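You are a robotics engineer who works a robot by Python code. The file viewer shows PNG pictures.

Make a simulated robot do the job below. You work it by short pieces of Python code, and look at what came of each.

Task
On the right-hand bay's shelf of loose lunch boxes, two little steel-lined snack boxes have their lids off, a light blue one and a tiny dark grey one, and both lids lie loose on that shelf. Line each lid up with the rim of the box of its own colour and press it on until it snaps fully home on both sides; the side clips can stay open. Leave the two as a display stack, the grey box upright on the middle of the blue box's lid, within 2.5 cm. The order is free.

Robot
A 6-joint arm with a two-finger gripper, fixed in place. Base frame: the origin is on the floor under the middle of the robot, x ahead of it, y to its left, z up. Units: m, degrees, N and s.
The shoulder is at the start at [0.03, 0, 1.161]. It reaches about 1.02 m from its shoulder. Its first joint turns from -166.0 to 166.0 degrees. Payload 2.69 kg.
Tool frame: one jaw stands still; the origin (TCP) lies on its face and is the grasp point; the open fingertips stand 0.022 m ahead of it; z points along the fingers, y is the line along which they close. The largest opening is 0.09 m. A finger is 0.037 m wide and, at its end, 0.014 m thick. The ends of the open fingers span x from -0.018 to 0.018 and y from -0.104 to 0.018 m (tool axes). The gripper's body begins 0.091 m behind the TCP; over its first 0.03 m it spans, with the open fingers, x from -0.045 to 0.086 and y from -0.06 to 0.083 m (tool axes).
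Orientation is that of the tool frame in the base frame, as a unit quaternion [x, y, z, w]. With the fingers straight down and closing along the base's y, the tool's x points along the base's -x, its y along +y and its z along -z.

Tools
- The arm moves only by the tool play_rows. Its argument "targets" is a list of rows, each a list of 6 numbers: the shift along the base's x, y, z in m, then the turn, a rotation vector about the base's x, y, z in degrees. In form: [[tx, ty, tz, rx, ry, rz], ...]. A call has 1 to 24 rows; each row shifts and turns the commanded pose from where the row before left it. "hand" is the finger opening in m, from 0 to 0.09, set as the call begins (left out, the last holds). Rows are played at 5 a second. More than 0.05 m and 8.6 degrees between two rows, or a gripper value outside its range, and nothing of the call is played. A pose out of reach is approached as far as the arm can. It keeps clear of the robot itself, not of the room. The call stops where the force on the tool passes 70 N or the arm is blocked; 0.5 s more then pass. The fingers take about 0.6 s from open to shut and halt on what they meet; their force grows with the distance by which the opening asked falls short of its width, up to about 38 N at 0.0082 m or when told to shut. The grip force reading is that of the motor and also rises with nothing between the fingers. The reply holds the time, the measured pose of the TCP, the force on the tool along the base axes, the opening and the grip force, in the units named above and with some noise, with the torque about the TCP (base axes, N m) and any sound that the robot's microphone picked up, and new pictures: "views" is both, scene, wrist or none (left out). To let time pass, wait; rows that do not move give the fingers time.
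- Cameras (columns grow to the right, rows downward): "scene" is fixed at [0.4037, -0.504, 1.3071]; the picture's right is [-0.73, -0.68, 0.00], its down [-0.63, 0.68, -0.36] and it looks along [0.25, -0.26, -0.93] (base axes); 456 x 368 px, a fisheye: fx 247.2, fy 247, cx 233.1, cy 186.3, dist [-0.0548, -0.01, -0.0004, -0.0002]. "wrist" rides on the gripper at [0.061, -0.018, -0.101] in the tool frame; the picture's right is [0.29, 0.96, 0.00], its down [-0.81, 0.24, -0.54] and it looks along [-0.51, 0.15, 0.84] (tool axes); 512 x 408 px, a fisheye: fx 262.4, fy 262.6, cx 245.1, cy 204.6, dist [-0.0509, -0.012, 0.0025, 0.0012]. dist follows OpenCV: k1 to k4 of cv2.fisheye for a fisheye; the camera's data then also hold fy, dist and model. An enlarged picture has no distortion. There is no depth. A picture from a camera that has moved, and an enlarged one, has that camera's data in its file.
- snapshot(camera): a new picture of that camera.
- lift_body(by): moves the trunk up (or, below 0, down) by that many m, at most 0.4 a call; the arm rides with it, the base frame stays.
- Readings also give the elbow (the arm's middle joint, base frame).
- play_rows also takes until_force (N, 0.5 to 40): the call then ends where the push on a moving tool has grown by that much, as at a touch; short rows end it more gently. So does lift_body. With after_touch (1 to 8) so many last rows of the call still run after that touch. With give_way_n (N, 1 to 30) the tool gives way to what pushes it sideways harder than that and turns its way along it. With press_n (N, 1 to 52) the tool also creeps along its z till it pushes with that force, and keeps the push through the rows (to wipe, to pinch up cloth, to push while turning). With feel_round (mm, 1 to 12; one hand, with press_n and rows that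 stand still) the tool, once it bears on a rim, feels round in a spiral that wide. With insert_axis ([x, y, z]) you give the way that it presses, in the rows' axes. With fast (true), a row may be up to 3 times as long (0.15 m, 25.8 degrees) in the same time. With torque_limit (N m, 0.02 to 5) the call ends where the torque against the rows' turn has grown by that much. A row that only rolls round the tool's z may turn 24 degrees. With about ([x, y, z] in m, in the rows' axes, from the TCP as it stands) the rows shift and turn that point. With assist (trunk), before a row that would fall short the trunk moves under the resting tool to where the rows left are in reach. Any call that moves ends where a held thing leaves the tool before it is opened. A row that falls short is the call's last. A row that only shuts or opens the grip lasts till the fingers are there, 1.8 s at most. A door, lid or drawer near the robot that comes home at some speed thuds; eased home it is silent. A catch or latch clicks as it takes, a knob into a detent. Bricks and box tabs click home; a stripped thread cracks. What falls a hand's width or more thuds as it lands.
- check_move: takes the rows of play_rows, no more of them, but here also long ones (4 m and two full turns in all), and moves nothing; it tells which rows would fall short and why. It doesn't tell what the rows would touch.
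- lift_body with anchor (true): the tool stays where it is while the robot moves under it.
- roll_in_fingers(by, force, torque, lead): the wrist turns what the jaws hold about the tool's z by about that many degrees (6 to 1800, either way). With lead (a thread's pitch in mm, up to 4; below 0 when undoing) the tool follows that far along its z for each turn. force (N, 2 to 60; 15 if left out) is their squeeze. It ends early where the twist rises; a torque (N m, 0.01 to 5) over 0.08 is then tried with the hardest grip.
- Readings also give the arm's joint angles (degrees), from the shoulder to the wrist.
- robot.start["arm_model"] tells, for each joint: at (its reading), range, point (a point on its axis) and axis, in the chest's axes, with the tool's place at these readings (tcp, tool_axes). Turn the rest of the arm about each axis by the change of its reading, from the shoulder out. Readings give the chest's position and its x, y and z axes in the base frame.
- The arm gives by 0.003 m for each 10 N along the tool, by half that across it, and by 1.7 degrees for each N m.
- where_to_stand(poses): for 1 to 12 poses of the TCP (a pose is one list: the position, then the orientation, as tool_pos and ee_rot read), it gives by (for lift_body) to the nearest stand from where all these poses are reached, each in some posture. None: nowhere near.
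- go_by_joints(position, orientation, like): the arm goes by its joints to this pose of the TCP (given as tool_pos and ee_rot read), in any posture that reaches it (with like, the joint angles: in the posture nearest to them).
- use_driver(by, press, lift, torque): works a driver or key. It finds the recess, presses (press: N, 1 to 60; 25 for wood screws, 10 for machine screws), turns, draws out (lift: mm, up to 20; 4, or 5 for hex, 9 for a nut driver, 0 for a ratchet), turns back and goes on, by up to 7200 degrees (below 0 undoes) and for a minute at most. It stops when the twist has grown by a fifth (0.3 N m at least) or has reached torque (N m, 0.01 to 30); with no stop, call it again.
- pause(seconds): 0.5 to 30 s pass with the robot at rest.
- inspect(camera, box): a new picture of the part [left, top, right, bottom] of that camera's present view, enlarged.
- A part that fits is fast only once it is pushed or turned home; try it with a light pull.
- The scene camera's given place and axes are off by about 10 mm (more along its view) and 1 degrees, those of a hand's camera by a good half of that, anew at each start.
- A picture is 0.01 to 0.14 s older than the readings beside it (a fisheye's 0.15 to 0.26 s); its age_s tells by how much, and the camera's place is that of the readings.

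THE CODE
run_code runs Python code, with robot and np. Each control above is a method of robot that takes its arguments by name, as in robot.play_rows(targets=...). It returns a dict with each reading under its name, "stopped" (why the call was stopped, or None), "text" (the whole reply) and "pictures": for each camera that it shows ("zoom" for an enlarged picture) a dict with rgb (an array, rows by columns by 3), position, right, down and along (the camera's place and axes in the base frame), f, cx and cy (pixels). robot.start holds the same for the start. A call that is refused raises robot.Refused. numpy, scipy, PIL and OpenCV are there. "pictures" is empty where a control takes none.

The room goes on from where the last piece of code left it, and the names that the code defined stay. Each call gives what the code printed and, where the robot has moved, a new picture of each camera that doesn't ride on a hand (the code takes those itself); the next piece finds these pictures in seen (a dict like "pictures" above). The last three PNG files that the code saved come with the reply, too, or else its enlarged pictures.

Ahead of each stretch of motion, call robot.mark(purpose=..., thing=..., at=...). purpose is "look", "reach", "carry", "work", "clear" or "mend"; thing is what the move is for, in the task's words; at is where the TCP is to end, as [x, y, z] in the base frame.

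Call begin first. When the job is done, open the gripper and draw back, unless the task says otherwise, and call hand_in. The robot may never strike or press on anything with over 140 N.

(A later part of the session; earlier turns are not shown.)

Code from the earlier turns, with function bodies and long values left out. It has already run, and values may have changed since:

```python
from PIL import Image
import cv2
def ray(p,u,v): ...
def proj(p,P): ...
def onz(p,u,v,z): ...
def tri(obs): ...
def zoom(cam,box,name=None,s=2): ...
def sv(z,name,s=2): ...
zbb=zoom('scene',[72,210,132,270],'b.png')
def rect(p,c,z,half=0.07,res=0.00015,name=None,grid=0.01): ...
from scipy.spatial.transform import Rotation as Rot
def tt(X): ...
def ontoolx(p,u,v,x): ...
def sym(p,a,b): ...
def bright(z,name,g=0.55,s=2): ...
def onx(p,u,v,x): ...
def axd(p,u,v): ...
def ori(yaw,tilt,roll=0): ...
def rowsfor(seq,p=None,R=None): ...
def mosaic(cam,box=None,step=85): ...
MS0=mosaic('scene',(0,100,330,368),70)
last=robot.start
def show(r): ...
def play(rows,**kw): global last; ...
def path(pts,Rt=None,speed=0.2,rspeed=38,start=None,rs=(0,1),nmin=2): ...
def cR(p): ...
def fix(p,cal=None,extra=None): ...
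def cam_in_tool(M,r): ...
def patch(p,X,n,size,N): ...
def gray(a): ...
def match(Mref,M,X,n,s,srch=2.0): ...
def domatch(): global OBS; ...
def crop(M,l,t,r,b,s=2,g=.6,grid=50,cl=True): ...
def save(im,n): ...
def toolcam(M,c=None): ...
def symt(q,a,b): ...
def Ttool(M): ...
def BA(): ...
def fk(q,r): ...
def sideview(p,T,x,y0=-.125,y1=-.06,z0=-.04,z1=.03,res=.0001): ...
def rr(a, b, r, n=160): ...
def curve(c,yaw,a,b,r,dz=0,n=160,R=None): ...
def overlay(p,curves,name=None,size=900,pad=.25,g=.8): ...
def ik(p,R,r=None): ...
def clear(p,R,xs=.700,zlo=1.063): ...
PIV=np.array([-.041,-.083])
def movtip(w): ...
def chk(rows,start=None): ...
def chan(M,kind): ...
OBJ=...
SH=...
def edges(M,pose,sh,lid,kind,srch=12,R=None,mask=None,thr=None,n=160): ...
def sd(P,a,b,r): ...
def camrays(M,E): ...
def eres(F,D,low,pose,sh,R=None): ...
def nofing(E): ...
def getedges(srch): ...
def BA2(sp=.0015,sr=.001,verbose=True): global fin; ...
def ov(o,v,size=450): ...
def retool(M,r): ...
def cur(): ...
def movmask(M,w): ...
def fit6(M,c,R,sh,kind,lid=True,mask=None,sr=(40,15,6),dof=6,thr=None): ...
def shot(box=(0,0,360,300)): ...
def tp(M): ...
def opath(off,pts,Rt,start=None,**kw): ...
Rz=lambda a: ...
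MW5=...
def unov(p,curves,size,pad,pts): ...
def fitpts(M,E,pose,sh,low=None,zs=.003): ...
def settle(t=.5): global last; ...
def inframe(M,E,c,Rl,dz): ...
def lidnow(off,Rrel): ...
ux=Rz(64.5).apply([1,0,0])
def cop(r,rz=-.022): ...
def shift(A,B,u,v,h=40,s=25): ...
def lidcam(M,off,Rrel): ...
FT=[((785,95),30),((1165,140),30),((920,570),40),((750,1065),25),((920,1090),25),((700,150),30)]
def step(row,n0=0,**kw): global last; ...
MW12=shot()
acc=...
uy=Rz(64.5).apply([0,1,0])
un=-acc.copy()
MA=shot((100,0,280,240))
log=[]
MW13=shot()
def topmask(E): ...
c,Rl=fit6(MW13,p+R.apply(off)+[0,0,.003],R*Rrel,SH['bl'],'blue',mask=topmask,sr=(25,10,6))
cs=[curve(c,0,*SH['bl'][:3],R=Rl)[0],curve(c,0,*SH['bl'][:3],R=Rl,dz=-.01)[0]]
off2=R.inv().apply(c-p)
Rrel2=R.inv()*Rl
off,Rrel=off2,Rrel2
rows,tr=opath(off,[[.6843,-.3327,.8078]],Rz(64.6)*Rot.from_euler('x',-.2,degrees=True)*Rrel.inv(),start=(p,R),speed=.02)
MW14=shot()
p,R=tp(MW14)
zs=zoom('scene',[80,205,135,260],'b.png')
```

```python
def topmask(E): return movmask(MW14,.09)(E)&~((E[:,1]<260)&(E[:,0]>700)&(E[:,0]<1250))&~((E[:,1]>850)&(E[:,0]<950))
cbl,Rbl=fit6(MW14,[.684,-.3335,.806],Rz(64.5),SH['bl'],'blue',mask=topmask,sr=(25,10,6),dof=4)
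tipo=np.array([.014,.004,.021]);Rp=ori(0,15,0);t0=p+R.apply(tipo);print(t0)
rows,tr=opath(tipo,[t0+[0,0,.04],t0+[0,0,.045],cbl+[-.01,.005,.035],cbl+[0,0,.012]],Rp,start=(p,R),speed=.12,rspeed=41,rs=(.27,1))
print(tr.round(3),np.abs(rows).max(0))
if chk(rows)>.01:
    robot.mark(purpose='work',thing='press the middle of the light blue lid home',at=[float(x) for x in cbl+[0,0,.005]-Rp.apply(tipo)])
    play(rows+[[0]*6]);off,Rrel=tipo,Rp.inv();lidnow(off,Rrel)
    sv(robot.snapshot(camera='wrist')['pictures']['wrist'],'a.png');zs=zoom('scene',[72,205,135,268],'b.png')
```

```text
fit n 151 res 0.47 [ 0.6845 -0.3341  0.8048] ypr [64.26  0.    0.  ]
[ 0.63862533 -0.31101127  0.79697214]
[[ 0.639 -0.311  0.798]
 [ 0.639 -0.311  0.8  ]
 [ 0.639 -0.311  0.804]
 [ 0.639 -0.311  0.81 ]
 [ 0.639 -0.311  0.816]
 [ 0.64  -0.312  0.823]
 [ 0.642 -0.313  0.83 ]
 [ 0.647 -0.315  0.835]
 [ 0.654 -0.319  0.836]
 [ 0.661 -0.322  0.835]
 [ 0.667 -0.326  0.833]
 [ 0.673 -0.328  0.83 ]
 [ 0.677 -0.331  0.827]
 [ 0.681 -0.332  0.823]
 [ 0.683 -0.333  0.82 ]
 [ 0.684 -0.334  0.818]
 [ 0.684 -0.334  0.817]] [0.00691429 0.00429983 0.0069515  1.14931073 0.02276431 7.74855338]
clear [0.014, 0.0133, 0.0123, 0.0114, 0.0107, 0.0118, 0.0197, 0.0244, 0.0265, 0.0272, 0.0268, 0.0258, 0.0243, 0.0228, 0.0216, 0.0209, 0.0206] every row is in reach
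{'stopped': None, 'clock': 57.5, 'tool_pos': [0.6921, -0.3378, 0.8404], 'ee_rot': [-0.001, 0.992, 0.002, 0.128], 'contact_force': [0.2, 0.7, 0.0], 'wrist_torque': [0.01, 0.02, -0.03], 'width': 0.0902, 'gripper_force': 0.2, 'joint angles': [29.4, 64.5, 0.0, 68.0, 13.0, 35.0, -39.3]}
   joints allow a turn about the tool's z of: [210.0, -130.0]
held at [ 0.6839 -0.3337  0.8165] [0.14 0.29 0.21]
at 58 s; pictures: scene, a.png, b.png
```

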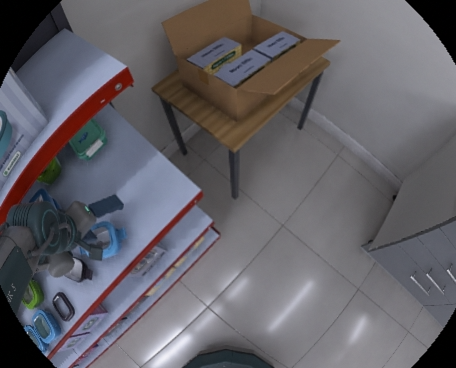

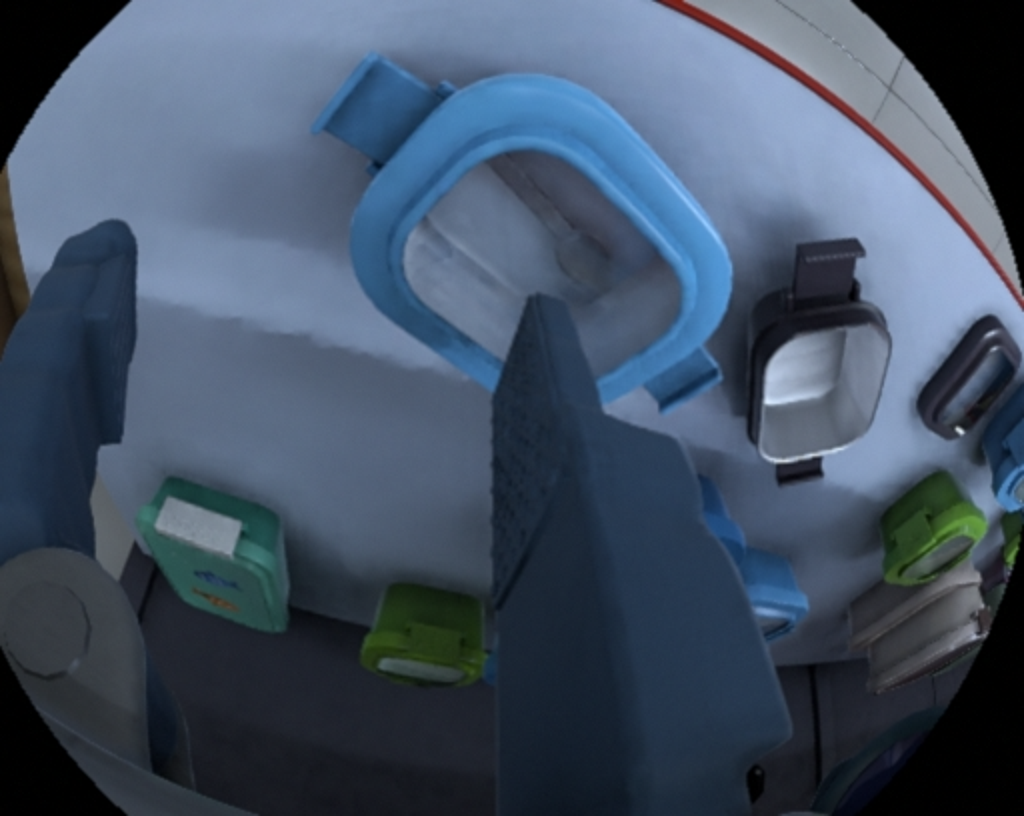

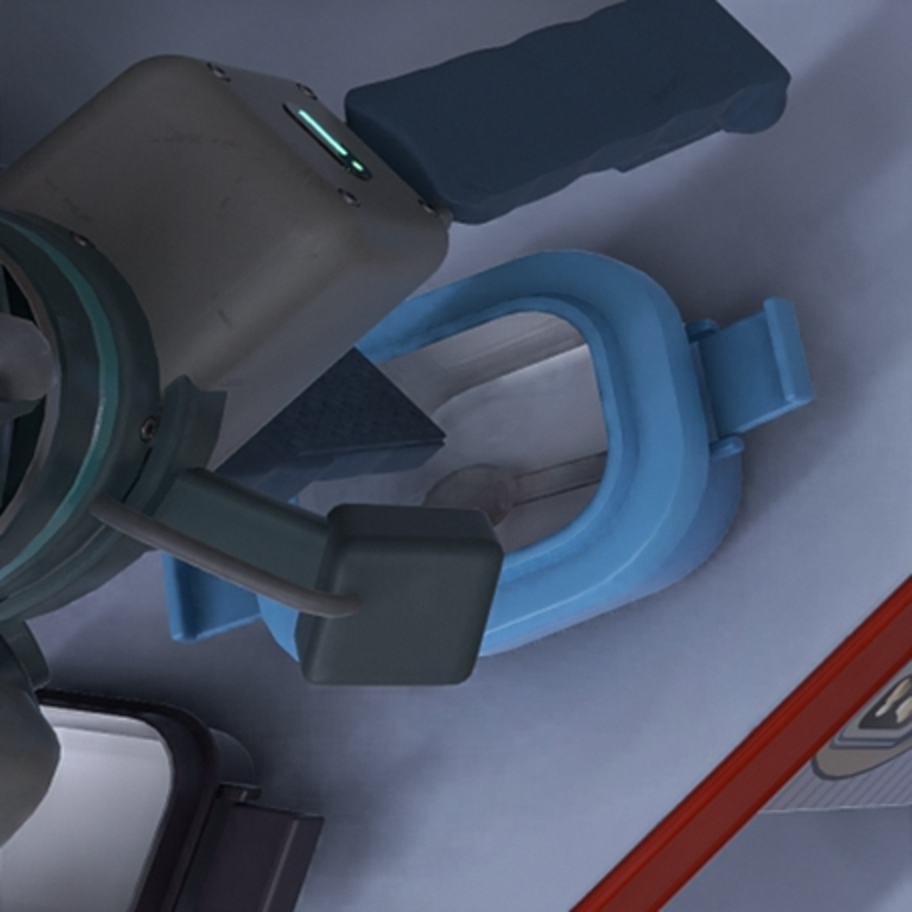

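```python
settle();MW15=shot((140,0,512,300))
acc=np.zeros(6);step([0,0,-.004,0,0,0])
for i in range(20):
    f=last['contact_force'][2];k=1.2 if f<8 else 2.5
    row=np.r_[.00012 if f>2 else 0,0,-.001,0,0,0]*k
    if f>2: acc+=row
    h=step(row)
    if last['contact_force'][2]>33: break
print(acc)
sv(robot.snapshot(camera='wrist')['pictures']['wrist'],'a.png');zs=zoom('scene',[72,205,135,268],'b.png')
```

```text
{'stopped': None, 'clock': 58.0, 'tool_pos': [0.6921, -0.3377, 0.8405], 'ee_rot': [-0.001, 0.992, 0.002, 0.128], 'contact_force': [0.8, -0.5, -0.4], 'wrist_torque': [0.02, 0.01, 0.0], 'width': 0.0902, 'gripper_force': 0.0, 'joint angles': [29.4, 64.5, 0.0, 68.0, 13.0, 35.0, -39.4]}
   mean force: [0.38, 0.07, -0.03]
rot diff [-0.01 -0.1   0.11] pos diff [-0.0011  0.0008 -0.0014]
[ 0.6842 -0.333   0.8133] [0.26 0.29 0.2 ] F [-0.2 -0.2  0.1] T [-0.02 -0.01  0.02] 0.0902 [] 
[ 0.6848 -0.3352  0.8113] [0.26 0.29 0.2 ] F [-0.8  0.9  0.5] T [-0.05 -0.03  0.  ] 0.0902 [] 
[ 0.6842 -0.335   0.8113] [0.26 0.29 0.2 ] F [0.4 0.2 1.6] T [-0.02 -0.01 -0.01] 0.0902 ['heard: snap'] 
[ 0.6842 -0.335   0.8113] [0.26 0.29 0.2 ] F [ 0.4 -0.3  2.2] T [-0.   -0.04 -0.  ] 0.0902 [] 
[ 0.6841 -0.3348  0.8112] [0.24 0.3  0.08] F [-1.7  0.2  3. ] T [-0.01  0.03 -0.01] 0.0902 [] 
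[ 0.6842 -0.3349  0.8111] [0.26 0.29 0.2 ] F [-1.4  0.4  5.3] T [ 0.01  0.06 -0.01] 0.0902 [] 
[ 0.6842 -0.3349  0.811 ] [0.26 0.29 0.2 ] F [-1.6  2.1  9. ] T [-0.03 -0.01  0.  ] 0.0902 [] 
[ 0.6842 -0.3349  0.8109] [0.14 0.29 0.21] F [-2.9  2.  13.7] T [-0.03  0.06 -0.03] 0.0902 [] 
[ 0.6844 -0.3349  0.8108] [0.24 0.07 0.08] F [-4.6  3.8 19.3] T [-0.06  0.    0.01] 0.0902 [] 
[ 0.6841 -0.3337  0.8104] [ 0.23  0.18 -0.03] F [-5.7  3.9 23.6] T [-0.09 -0.    0.01] 0.0902 [] 
[ 0.6842 -0.3338  0.8103] [ 0.23  0.18 -0.03] F [-6.9  3.9 30.6] T [-0.08 -0.03  0.04] 0.0902 [] 
[ 0.6843 -0.3338  0.8103] [ 0.23  0.18 -0.03] F [-5.8  4.7 33.8] T [-0.07 -0.    0.01] 0.0902 [] 
[ 0.001932  0.       -0.0161    0.        0.        0.      ]
at 64 s; pictures: scene, a.png, b.png
```

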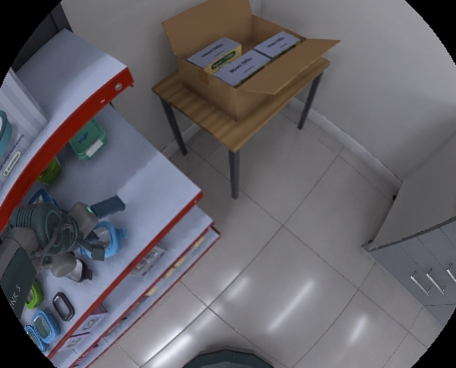

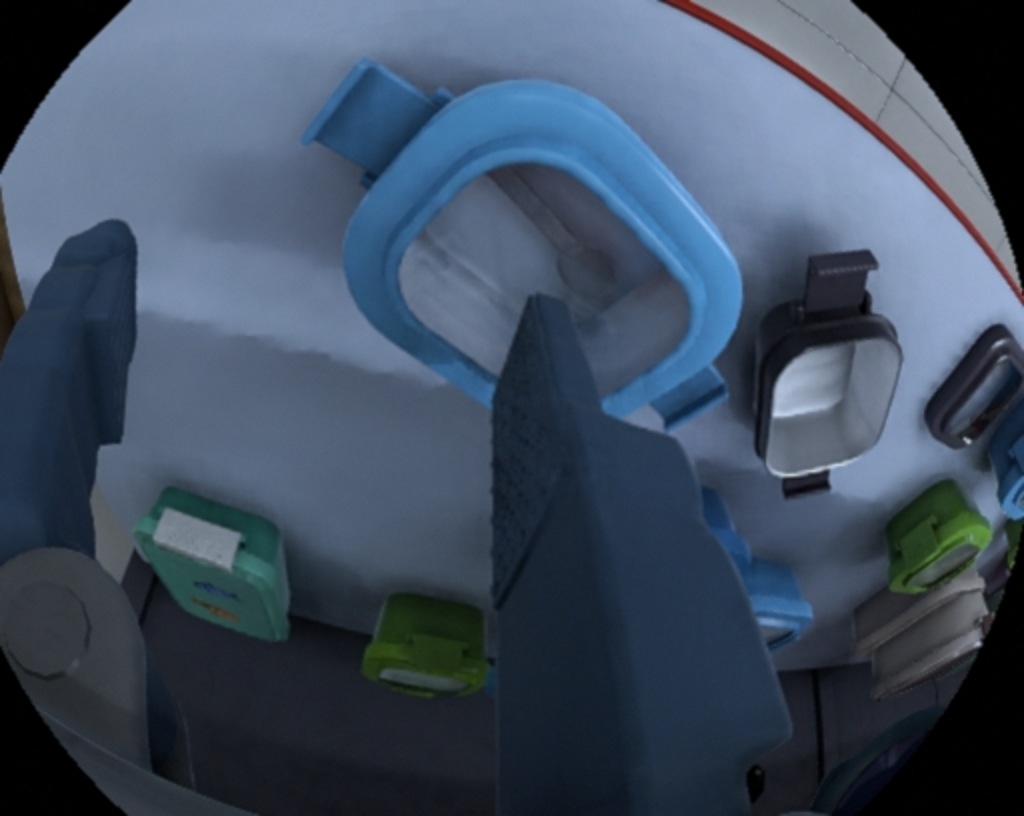

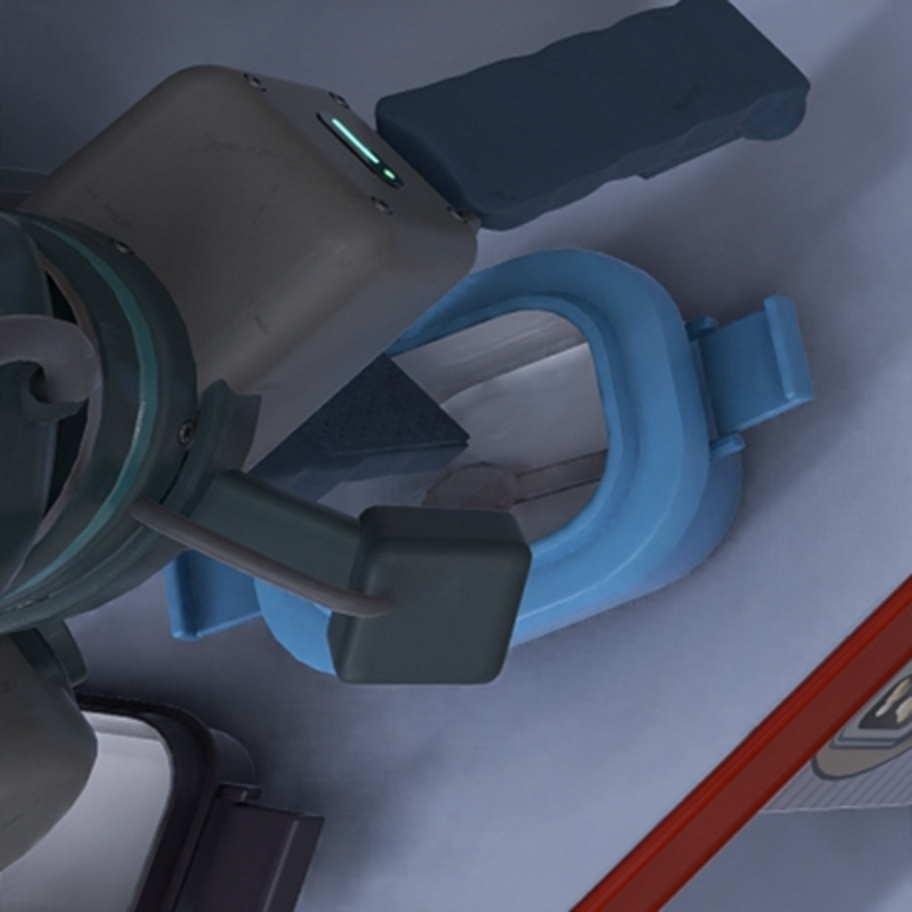

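```python
robot.mark(purpose='work',thing='press both sides of the light blue lid',at=[float(x) for x in cbl+ux*.028+[0,0,.006]-Rp.apply(tipo)])
def hop(d,un):
    rows=[un/2]*2+[np.r_[d*.05+[0,0,.005],0,0,0],np.r_[d*.3+[0,0,.002],0,0,0],np.r_[d*.4,0,0,0],np.r_[d*.22-[0,0,.002],0,0,0],np.r_[d*.03-[0,0,.003],0,0,0],[0,0,-.002,0,0,0]]+[[0,0,-.003,0,0,0]]*3+[[0]*6]*2
    play(rows);lidnow(off,Rrel)
hop(-ux*.028,-acc+[0,0,.002,0,0,0])
hop(ux*.056,np.r_[0,0,.009,0,0,0])
sv(robot.snapshot(camera='wrist')['pictures']['wrist'],'a.png');zs=zoom('scene',[72,205,135,268],'b.png')
```

```text
{'stopped': None, 'clock': 66.3, 'tool_pos': [0.6806, -0.3627, 0.8356], 'ee_rot': [-0.002, 0.991, -0.001, 0.13], 'contact_force': [-0.9, 0.8, 14.6], 'wrist_torque': [0.08, 0.18, -0.04], 'width': 0.0902, 'gripper_force': 0.0, 'joint angles': [31.7, 65.8, 0.0, 66.7, 13.5, 35.2, -42.1]}
   mean force: [-1.63, 0.91, 13.72] | joints allow a turn about the tool's z of: [210.0, -130.0]
held at [ 0.6725 -0.3588  0.8117] [ 0.21  0.05 -0.14]
{'stopped': None, 'clock': 69.0, 'tool_pos': [0.7027, -0.3141, 0.8348], 'ee_rot': [-0.001, 0.992, -0.001, 0.129], 'contact_force': [-4.6, 0.6, 15.7], 'wrist_torque': [0.11, 0.26, 0.03], 'width': 0.0902, 'gripper_force': 0.1, 'joint angles': [27.1, 65.4, 0.0, 67.6, 11.9, 34.2, -36.4]}
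   mean force: [-5.18, 1.17, 15.15] | joints allow a turn about the tool's z of: [210.0, -130.0]
held at [ 0.6945 -0.3102  0.8109] [ 0.1   0.18 -0.13]
at 69 s; pictures: scene, a.png, b.png
```

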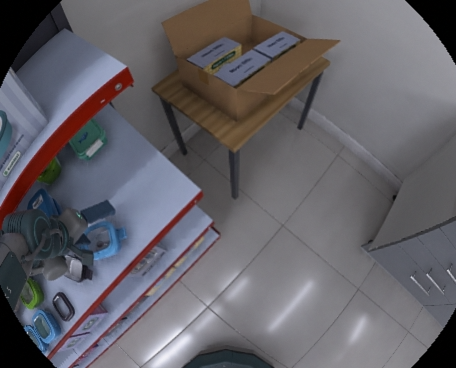

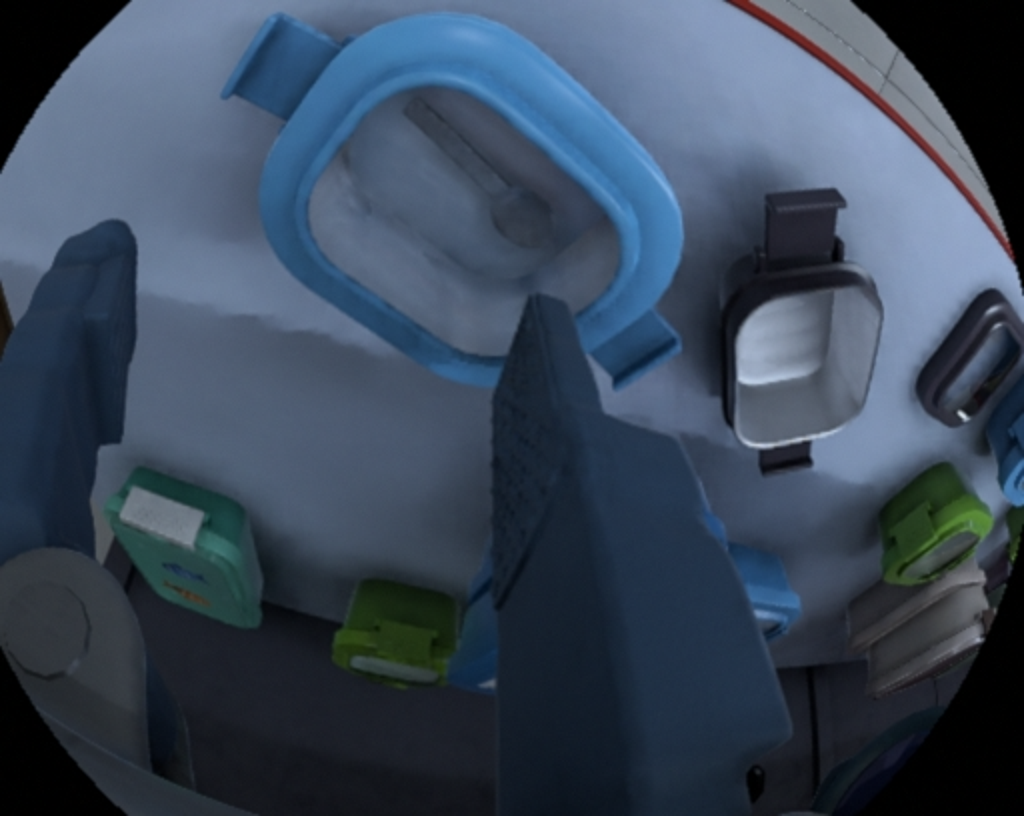

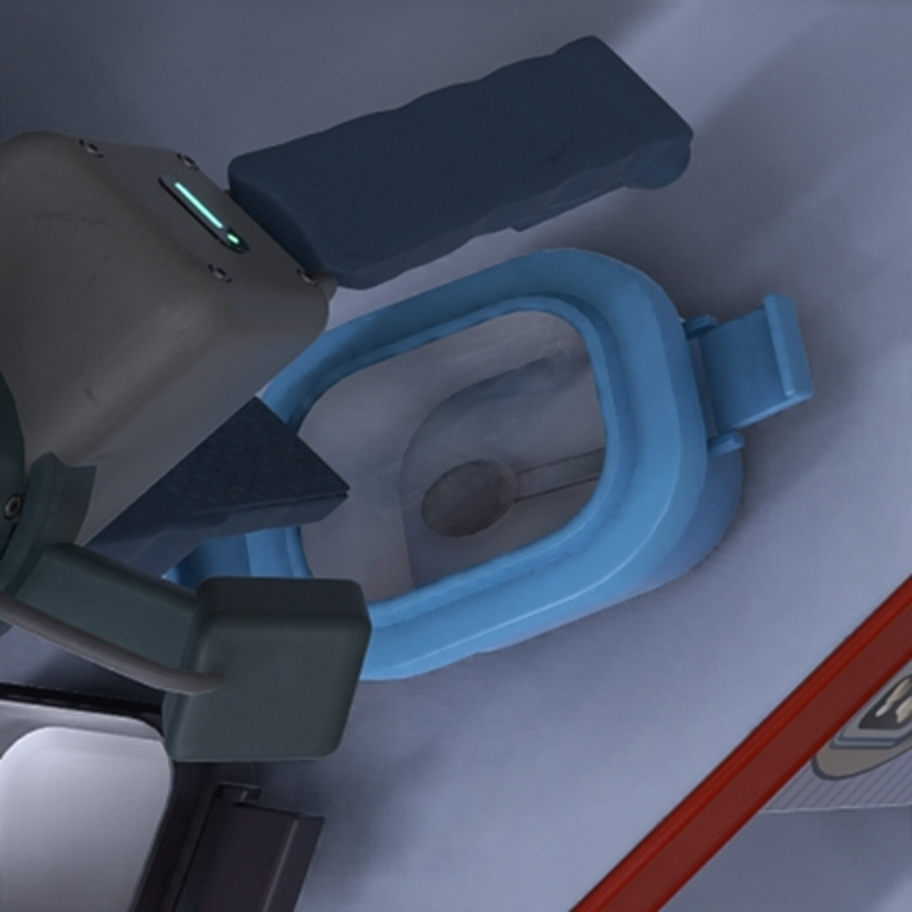

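```python
MW16=shot((100,0,512,330))
for M in(MW15,MW16):
    fit6(M,OBJ['gb'][:3],Rz(35.2),SH['gb'],'dark',lid=False,mask=nofing,sr=(20,8,5),dof=4)
rect(fix(MW16),[.72,-.245],0.795,half=.08,res=.00017,name='a.png');rect(fix(MS0),[.72,-.245],0.795,half=.08,res=.00017,name='b.png')
rect(fix(MW5),[.72,-.245],0.795,half=.08,res=.00017,name='c.png');
```

```text
rot diff [0.14 0.01 0.04] pos diff [-0.0017 -0.      0.0004]
fit n 223 res 0.18 [ 0.6973 -0.2104  0.7927] ypr [35.18  0.    0.  ]
fit n 236 res 0.5 [ 0.696  -0.2118  0.7954] ypr [35.02  0.    0.  ]
at 69 s; pictures: a.png, b.png, c.png
```

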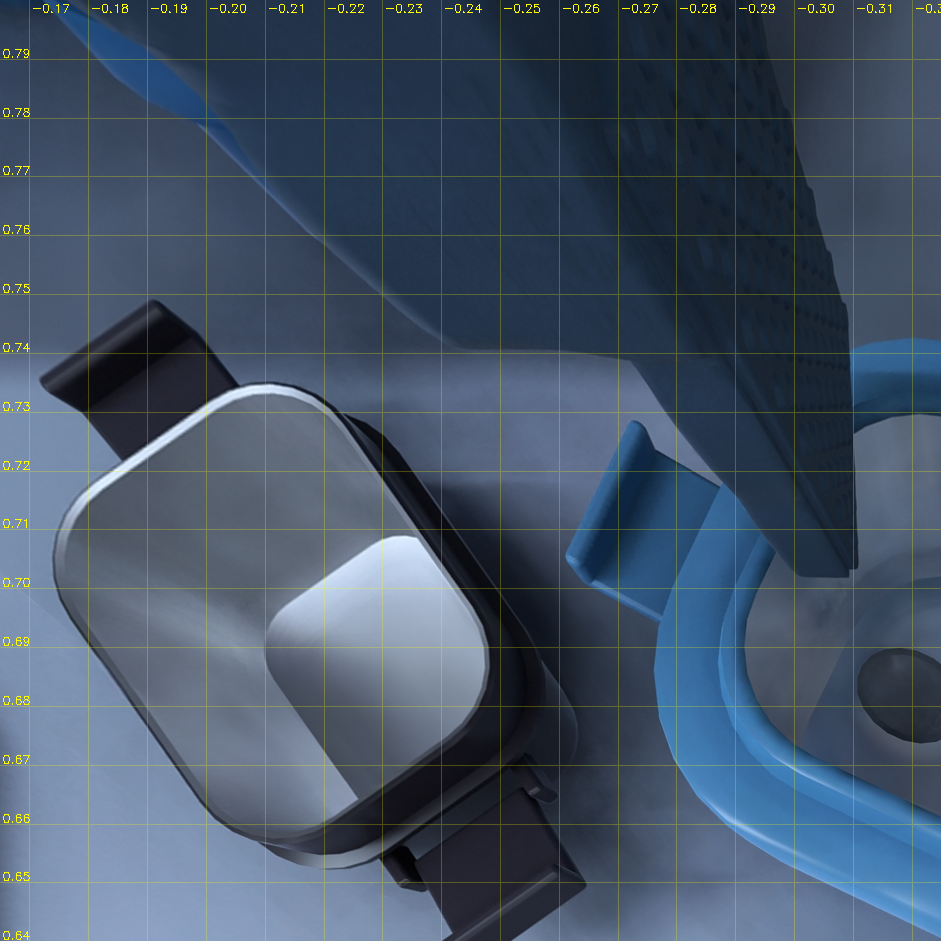

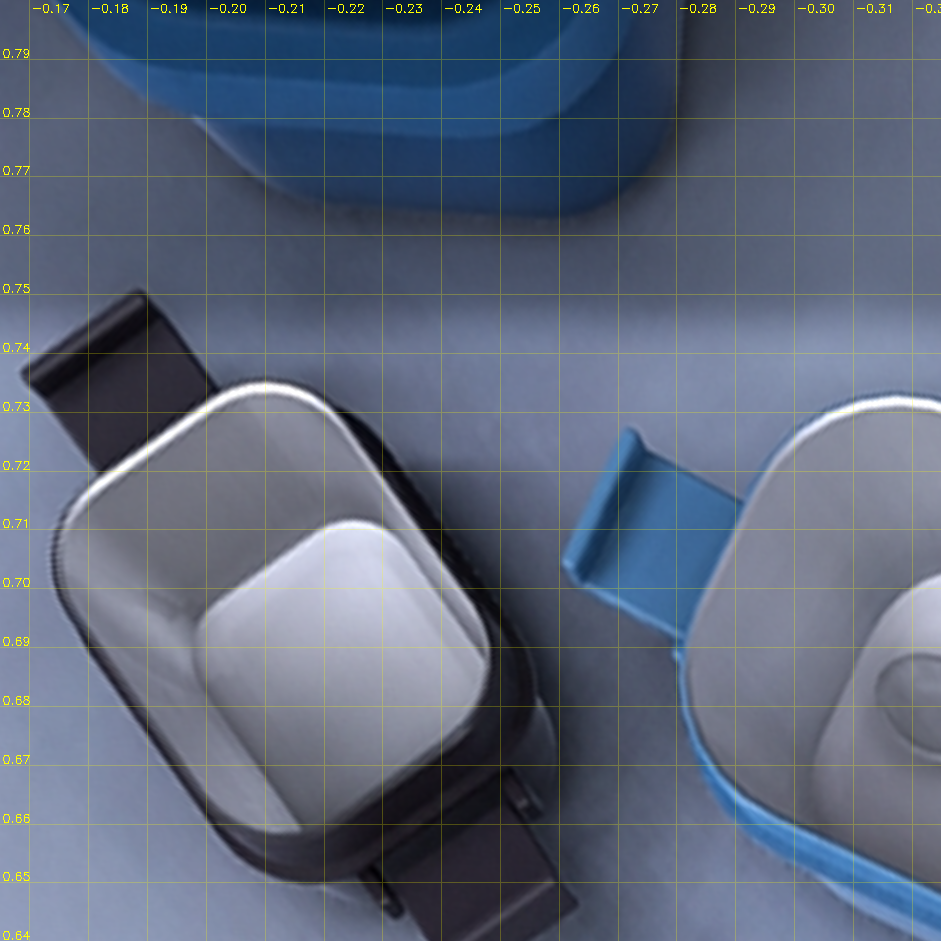

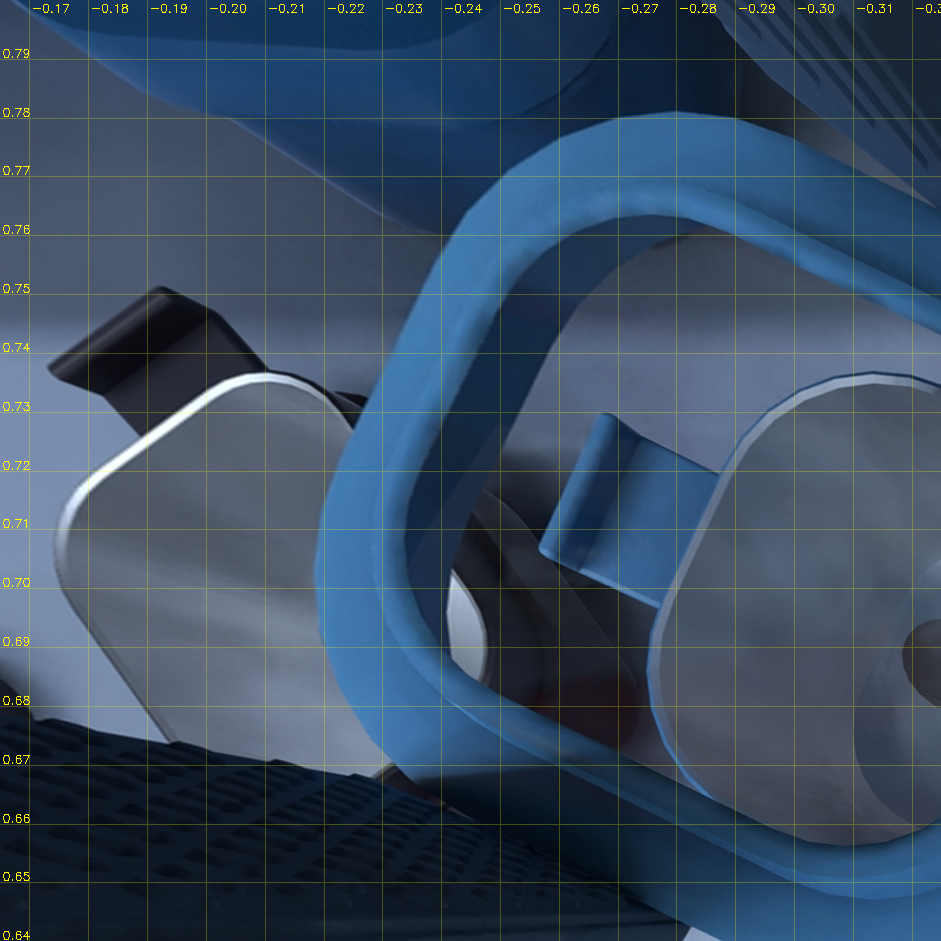

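```python
gb=np.array([.6967,-.2113,.794]);gy=35.1
OUT90=np.array([[-.074,-.030],[-.0875,-.008],[-.0915,0],[-.096,.0048],[-.101,.0065],[-.105,.002],[-.1085,-.007],[-.102,-.022],[-.094,-.038]])
def movpts(w):
    ang=np.radians((0.09-w)/.01*6.3);c,s_=np.cos(ang),np.sin(ang);O=np.vstack([np.linspace(a,b,6) for a,b in zip(OUT90[:-1],OUT90[1:])]);v=O-PIV
    m=PIV+np.c_[c*v[:,0]+s_*v[:,1],-s_*v[:,0]+c*v[:,1]];return np.array([[x,*q] for x in np.linspace(-.0185,.0185,9) for q in m])
clipP=np.array([np.r_[a-ux[:2]*d,z] for a in np.linspace([.703,-.263],[.726,-.274],12) for d in(0,.005,.01) for z in(.788,.793,.799)])
for t,rho,fx in[(17,2,.006),(17,2,.010),(18,2,.013),(18,1,.013),(19,1,.016)]:
    Rg=ori(gy,t,rho);tcp=gb+Rz(gy).apply([fx,.0335,0]);tcp[2]=.774-Rg.apply(tipo)[2]
    P=tcp+Rg.apply(movpts(.071));P=P[P[:,2]<.81];d=np.linalg.norm(P[:,None]-clipP,axis=2).min()
    rel=tcp-gb;pl=np.array([.683,-.3335,.843]);Q=Rz(64.5-gy)
    print(t,rho,fx,tcp.round(4),'clip',round(d,4),'movlow',P[:,2].min().round(4),clear(tcp+[0,0,.04],Rg)[0],clear(pl+Q.apply(rel),Q*Rg)[0])
```

```text
17 2 0.006 [ 0.6823 -0.1804  0.798 ] clip 0.0044 movlow 0.7735 0.0214 0.0187
17 2 0.01 [ 0.6856 -0.1781  0.798 ] clip 0.0078 movlow 0.7735 0.0182 0.017
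18 2 0.013 [ 0.6881 -0.1764  0.7981] clip 0.0103 movlow 0.7734 0.0189 0.0174
18 1 0.013 [ 0.6881 -0.1764  0.7982] clip 0.0105 movlow 0.7749 0.0212 0.021
19 1 0.016 [ 0.6905 -0.1747  0.7983] clip 0.013 movlow 0.7748 0.0219 0.0214
at 69 s; pictures: none, as the robot has not moved
```

```python
Rg=ori(gy,18,1.5);G=gb+Rz(gy).apply([.011,.034,0]);G[2]=.798
p,R=cur()
rows=path([p+[-.004,0,.04],G+[-.004,-.02,.085],G+[0,0,.029]],Rg,speed=.17,rs=(.05,.9))
q=p.copy();Q=R;zz=[]
for r in rows: q=q+r[:3];Q=Rot.from_rotvec(r[3:],degrees=True)*Q;P=q+Q.apply(movpts(.071));zz.append(P[P[:,2].argmin()].round(3))
print(np.array(zz))
if chk(rows)>.008:
    robot.mark(purpose='reach',thing='dark grey box',at=[float(x) for x in G])
    play([[-.001,0,.009,0,0,0]]+rows+[[0]*6]*2,hand=0.071)
    MW17=shot((0,0,400,330));p,R=tp(MW17);print(p,G)
    g17,Rg17=fit6(MW17,gb,Rz(gy),SH['gb'],'dark',lid=False,mask=movmask(MW17,.071),sr=(25,8,5),dof=4)
    Image.fromarray(MW17['rgb']).resize((1280,1020)).save('a.png')
```

```text
[[ 0.689 -0.394  0.819]
 [ 0.691 -0.386  0.831]
 [ 0.695 -0.367  0.84 ]
 [ 0.701 -0.341  0.844]
 [ 0.707 -0.311  0.842]
 [ 0.714 -0.283  0.834]
 [ 0.72  -0.262  0.821]
 [ 0.722 -0.252  0.808]
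 [ 0.722 -0.25   0.803]]
clear [0.0109, 0.014, 0.0183, 0.0221, 0.0244, 0.0247, 0.0231, 0.0224, 0.0225] every row is in reach
{'stopped': None, 'clock': 71.5, 'tool_pos': [0.6877, -0.1759, 0.828], 'ee_rot': [-0.292, 0.943, 0.061, 0.145], 'contact_force': [0.4, 0.4, -0.4], 'wrist_torque': [0.03, -0.02, 0.02], 'width': 0.0707, 'gripper_force': 0.0, 'joint angles': [20.5, 60.6, 0.0, 80.7, 29.8, 33.1, -79.4]}
   mean force: [-0.25, -0.08, -0.4] | joints allow a turn about the tool's z of: [250.0, -90.0]
rot diff [0.08 0.18 0.14] pos diff [-0.0006  0.0018 -0.0017]
[ 0.6877 -0.1759  0.828 ] [ 0.68614947 -0.17715785  0.798     ]
fit n 18 res 0.27 [ 0.709  -0.2046  0.8096] ypr [92.16  0.    0.  ]
at 72 s; pictures: scene, a.png
```

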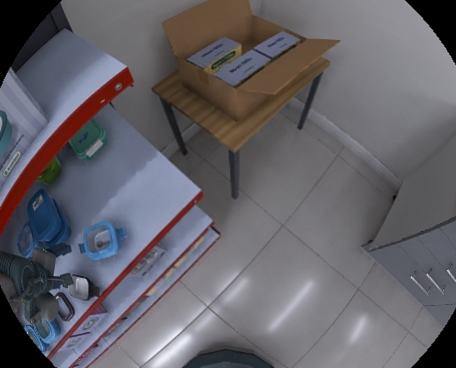

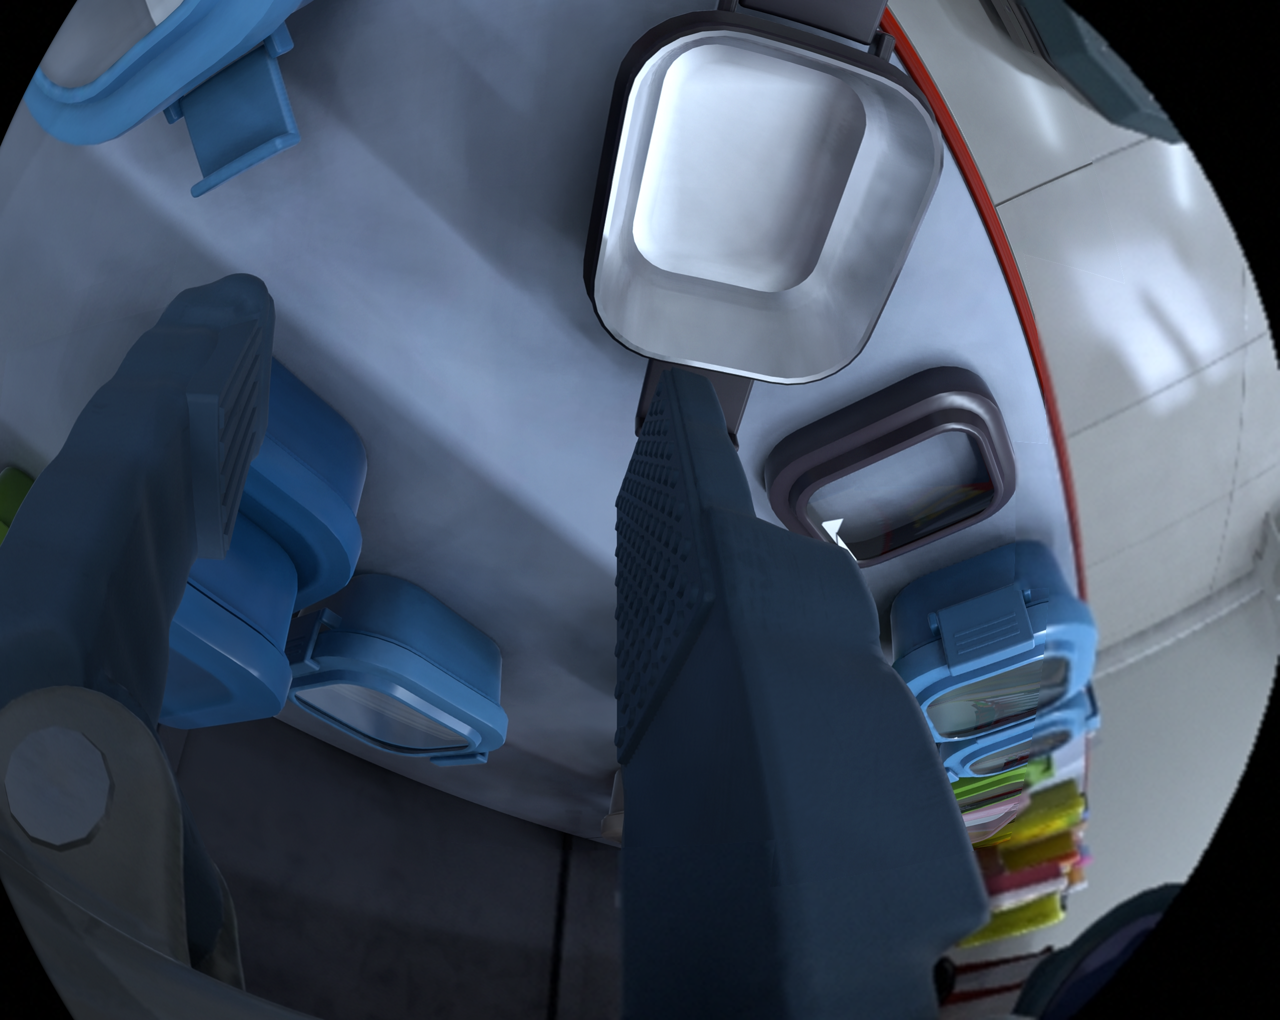

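```python
print(last['text'])
F=fix(MW17);cc=np.mean([onz(F,2*u,2*v,.794) for u,v in[(612,190),(897,270),(790,45),(720,372)]],0);print(cc)
g17,Rg17=fit6(MW17,cc,Rz(gy),SH['gb'],'dark',lid=False,mask=movmask(MW17,.071),sr=(25,8,5),dof=4)
zs=zoom('scene',[40,230,130,320],'a.png')
```

```text
clock: 71.5
tool_pos: [0.6877, -0.1759, 0.828]
ee_rot: [-0.292, 0.943, 0.061, 0.145]
contact_force: [0.4, 0.4, -0.4]
mean force: [-0.25, -0.08, -0.4]
wrist_torque: [0.03, -0.02, 0.02]
width: 0.0707
gripper_force: 0.0
joint angles: [20.5, 60.6, 0.0, 80.7, 29.8, 33.1, -79.4]
elbow: [0.3809, -0.1332, 1.3265]
joints allow a turn about the tool's z of: [250.0, -90.0]
trunk travel left (down, up): [-0.229, 0.311]
chest position: [0.0043, -0.0028, 1.1603]
chest axes: [[1.0, 0.0, -0.0039], [0.0, 1.0, 0.0012], [0.0039, -0.0012, 1.0]]
[ 0.65041023 -0.19105852  0.794     ]
fit n 159 res 0.28 [ 0.6502 -0.1904  0.7927] ypr [41.63  0.    0.  ]
at 72 s; pictures: a.png
```

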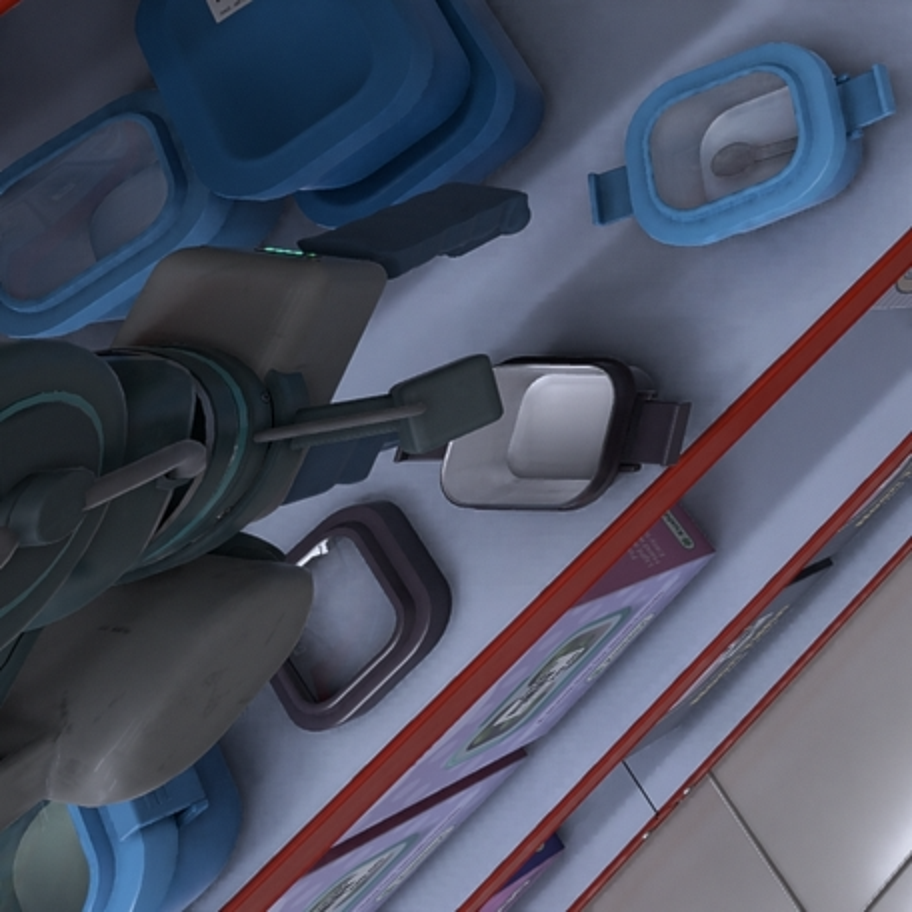

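```python
gb=np.array([.650,-.1905,.794]);gy=41.6
Rg=ori(gy,17,2);G=gb+Rz(gy).apply([.007,.0345,0]);G[2]=.798
rows=path([p+[-.01,0,.02],G+[0,0,.055],G+[0,0,.031]],Rg,start=(p,R),speed=.1)
if chk(rows)>.008:
    robot.mark(purpose='mend',thing='reach the dark grey box at its new place',at=[float(x) for x in G])
    play(rows+[[0]*6]*2,hand=0.076)
    MW18=shot((0,0,420,330));p,R=tp(MW18);print(p,G)
    g18,Rg18=fit6(MW18,gb,Rz(gy),SH['gb'],'dark',lid=False,mask=movmask(MW18,.076),sr=(25,8,5),dof=4)
    Image.fromarray(MW18['rgb']).resize((1024,816)).save('a.png')
```

```text
clear [0.0227, 0.0313, 0.0451, 0.0591, 0.0664, 0.0668] every row is in reach
{'stopped': None, 'clock': 73.2, 'tool_pos': [0.631, -0.1605, 0.8298], 'ee_rot': [-0.351, 0.924, 0.067, 0.137], 'contact_force': [-0.4, -0.1, 0.2], 'wrist_torque': [0.0, 0.01, 0.01], 'width': 0.0759, 'gripper_force': 0.1, 'joint angles': [21.1, 55.6, 0.0, 92.6, 34.6, 29.4, -92.7]}
   mean force: [0.46, -0.07, -0.02] | joints allow a turn about the tool's z of: [260.0, -80.0]
rot diff [-0.08  0.06  0.07] pos diff [-0.0015  0.0004  0.001 ]
[ 0.631  -0.1605  0.8298] [ 0.63232913 -0.16005348  0.798     ]
fit n 224 res 0.39 [ 0.6484 -0.1927  0.7956] ypr [41.56  0.    0.  ]
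at 73 s; pictures: scene, a.png
```

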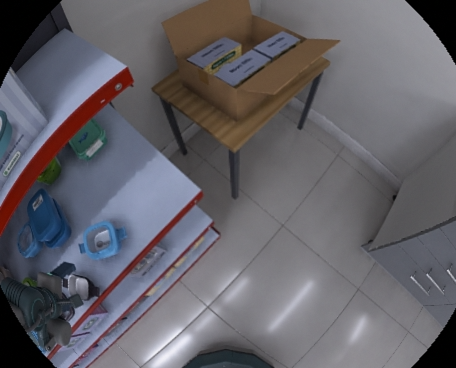

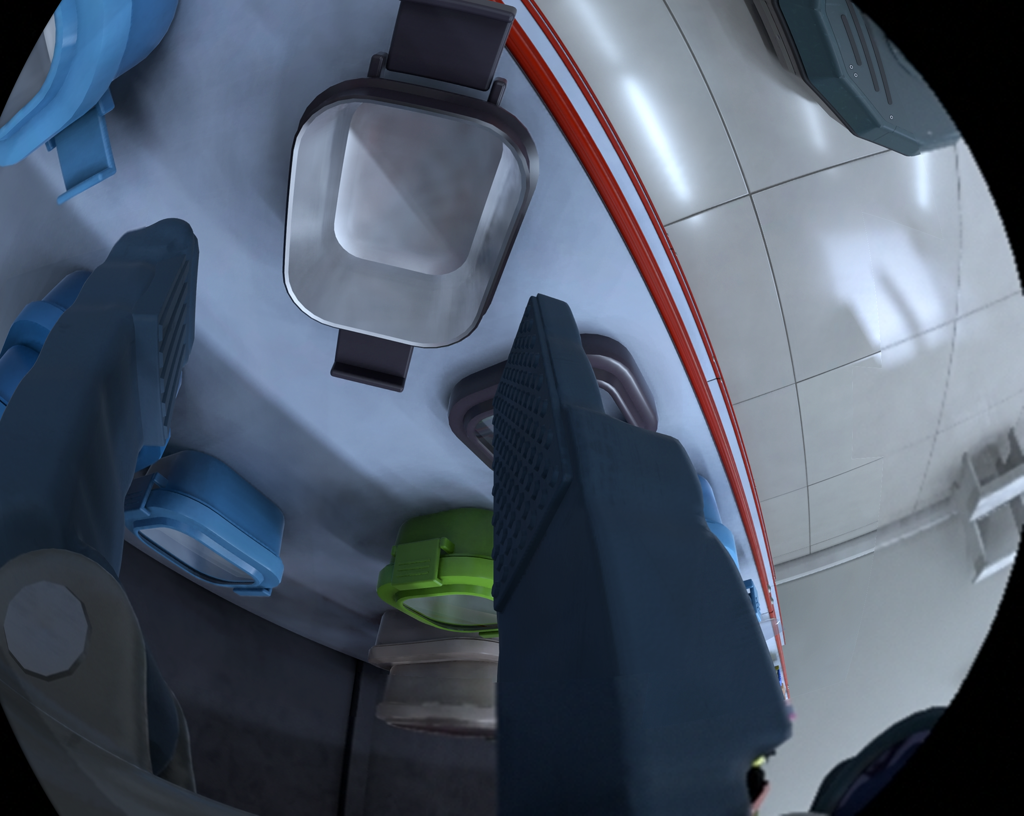

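```python
gb=np.array([.6493,-.1918,.794]);G=gb+Rz(gy).apply([.007,.034,0]);G[2]=.799
play(path([G],Rg,start=(p,R),speed=.07)+[[0]*6])
if abs(last['contact_force'][2])<4 and not last['stopped']:
    p=np.array(last['tool_pos']);gap=Rz(-gy).apply(p-gb)[1]-.0318;print('gap',gap)
    play([np.r_[Rz(gy).apply([0,-max(gap,0),0]),0,0,0]]+[[0]*6]*4,hand=0.056)
    MW19=shot((0,0,420,330));p,R=tp(MW19)
    g19,Rg19=fit6(MW19,gb,Rz(gy),SH['gb'],'dark',lid=False,mask=movmask(MW19,.062),sr=(25,8,5),dof=6)
    overlay(fix(MW19),[curve(g19,0,*SH['gb'][:3],R=Rg19)[0]],'a.png',size=900,pad=.35)
```

```text
{'stopped': None, 'clock': 74.4, 'tool_pos': [0.631, -0.1609, 0.7987], 'ee_rot': [-0.349, 0.925, 0.069, 0.131], 'contact_force': [-0.1, 0.8, 0.1], 'wrist_torque': [0.02, 0.01, -0.03], 'width': 0.0759, 'gripper_force': 0.0, 'joint angles': [21.0, 59.3, 0.0, 90.7, 35.3, 28.2, -93.4]}
   joints allow a turn about the tool's z of: [260.0, -80.0]
gap 0.0034568106879406466
{'stopped': None, 'clock': 75.5, 'tool_pos': [0.6335, -0.163, 0.7984], 'ee_rot': [-0.349, 0.925, 0.069, 0.131], 'contact_force': [-0.6, 0.0, -0.4], 'wrist_torque': [-0.02, 0.04, -0.03], 'width': 0.0577, 'gripper_force': 8.2, 'joint angles': [21.1, 59.6, 0.0, 90.0, 34.7, 28.6, -92.9]}
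   mean force: [-0.02, -0.26, 0.11] | joints allow a turn about the tool's z of: [260.0, -80.0]
rot diff [ 0.03  0.17 -0.06] pos diff [-0.0012  0.0011 -0.0012]
fit n 152 res 0.29 [ 0.6484 -0.1903  0.7943] ypr [41.18  0.58  0.49]
at 76 s; pictures: scene, a.png
```

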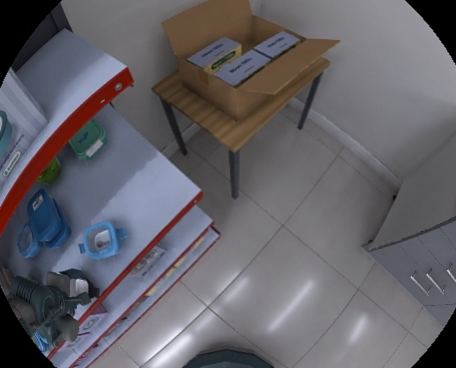

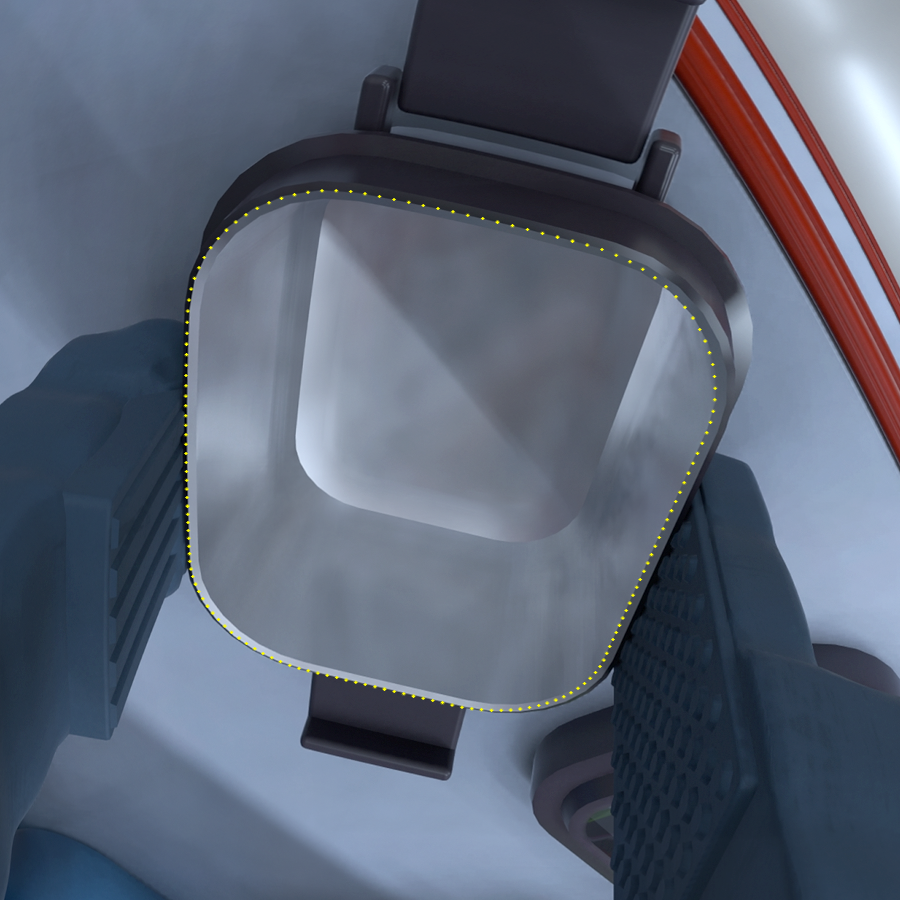

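```python
g19,Rg19=fit6(MW19,g19,Rz(41.2),SH['gb'],'dark',lid=False,mask=movmask(MW19,.058),sr=(8,5),dof=4)
off=R.inv().apply(g19-p);Rrel=R.inv()*Rg19
zB=zoom('scene',[72,210,132,270]);zB['cam']='scene';rect(fix(zB),[.683,-.3335],0.811,half=.06,res=.00015,name='b.png')
BC=np.array([.683,-.3333,.811]);Rt=Rz(64.5)*Rrel.inv()
rows,tr=opath(off,[g19+[0,0,.085],g19+[0,-.01,.09],BC+[-.005,.005,.075],BC+[0,0,.041]],Rt,start=(p,R),speed=.16,rs=(.15,.9))
print(tr.round(3))
if chk(rows)>.01:
    robot.mark(purpose='carry',thing='dark grey box onto the middle of the blue lid',at=[float(x) for x in BC+[0,0,.032]-Rt.apply(off)])
    play([[0]*6]*2+rows+[[0]*6]*2,hand=0.0525);lidnow(off,Rrel)
    MW20=shot((0,0,420,330));p,R=tp(MW20)
    g20,Rg20=fit6(MW20,p+R.apply(off),R*Rrel,SH['gb'],'dark',lid=False,mask=movmask(MW20,.058),sr=(20,8,5),dof=6)
    overlay(fix(MW20),[curve(g20,0,*SH['gb'][:3],R=Rg20)[0],curve(BC,64.5,*SH['bl'][:3],dz=-.0055)[0]],'a.png',size=900,pad=.2)
    zs=zoom('scene',[65,200,135,270],'c.png')
```

```text
fit n 125 res 0.4 [ 0.6488 -0.1901  0.7936] ypr [40.92  0.    0.  ]
[[ 0.649 -0.19   0.799]
 [ 0.649 -0.19   0.812]
 [ 0.649 -0.192  0.833]
 [ 0.651 -0.201  0.856]
 [ 0.655 -0.224  0.872]
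 [ 0.661 -0.252  0.877]
 [ 0.668 -0.279  0.876]
 [ 0.674 -0.303  0.872]
 [ 0.679 -0.322  0.865]
 [ 0.682 -0.332  0.857]
 [ 0.683 -0.333  0.852]]
clear [0.0688, 0.0656, 0.0632, 0.0598, 0.0477, 0.0415, 0.0348, 0.0259, 0.0188, 0.0156, 0.0147] every row is in reach
{'stopped': None, 'clock': 78.9, 'tool_pos': [0.6581, -0.3166, 0.8557], 'ee_rot': [-0.529, 0.835, 0.096, 0.114], 'contact_force': [1.2, 0.0, -1.8], 'wrist_torque': [0.03, 0.01, 0.01], 'width': 0.0574, 'gripper_force': 21.6, 'joint angles': [32.2, 67.4, 0.0, 59.5, 19.5, 58.8, -108.0]}
   mean force: [-0.34, 0.12, -0.88] | joints allow a turn about the tool's z of: [280.0, -60.0]
held at [ 0.6829 -0.3354  0.8509] [64.37 -0.2   0.07]
rot diff [ 0.08 -0.04  0.04] pos diff [-0.0012 -0.0012 -0.0006]
fit n 139 res 0.33 [ 0.6824 -0.3356  0.8516] ypr [64.82  0.3   0.58]
at 79 s; pictures: scene, b.png, a.png, c.png
```

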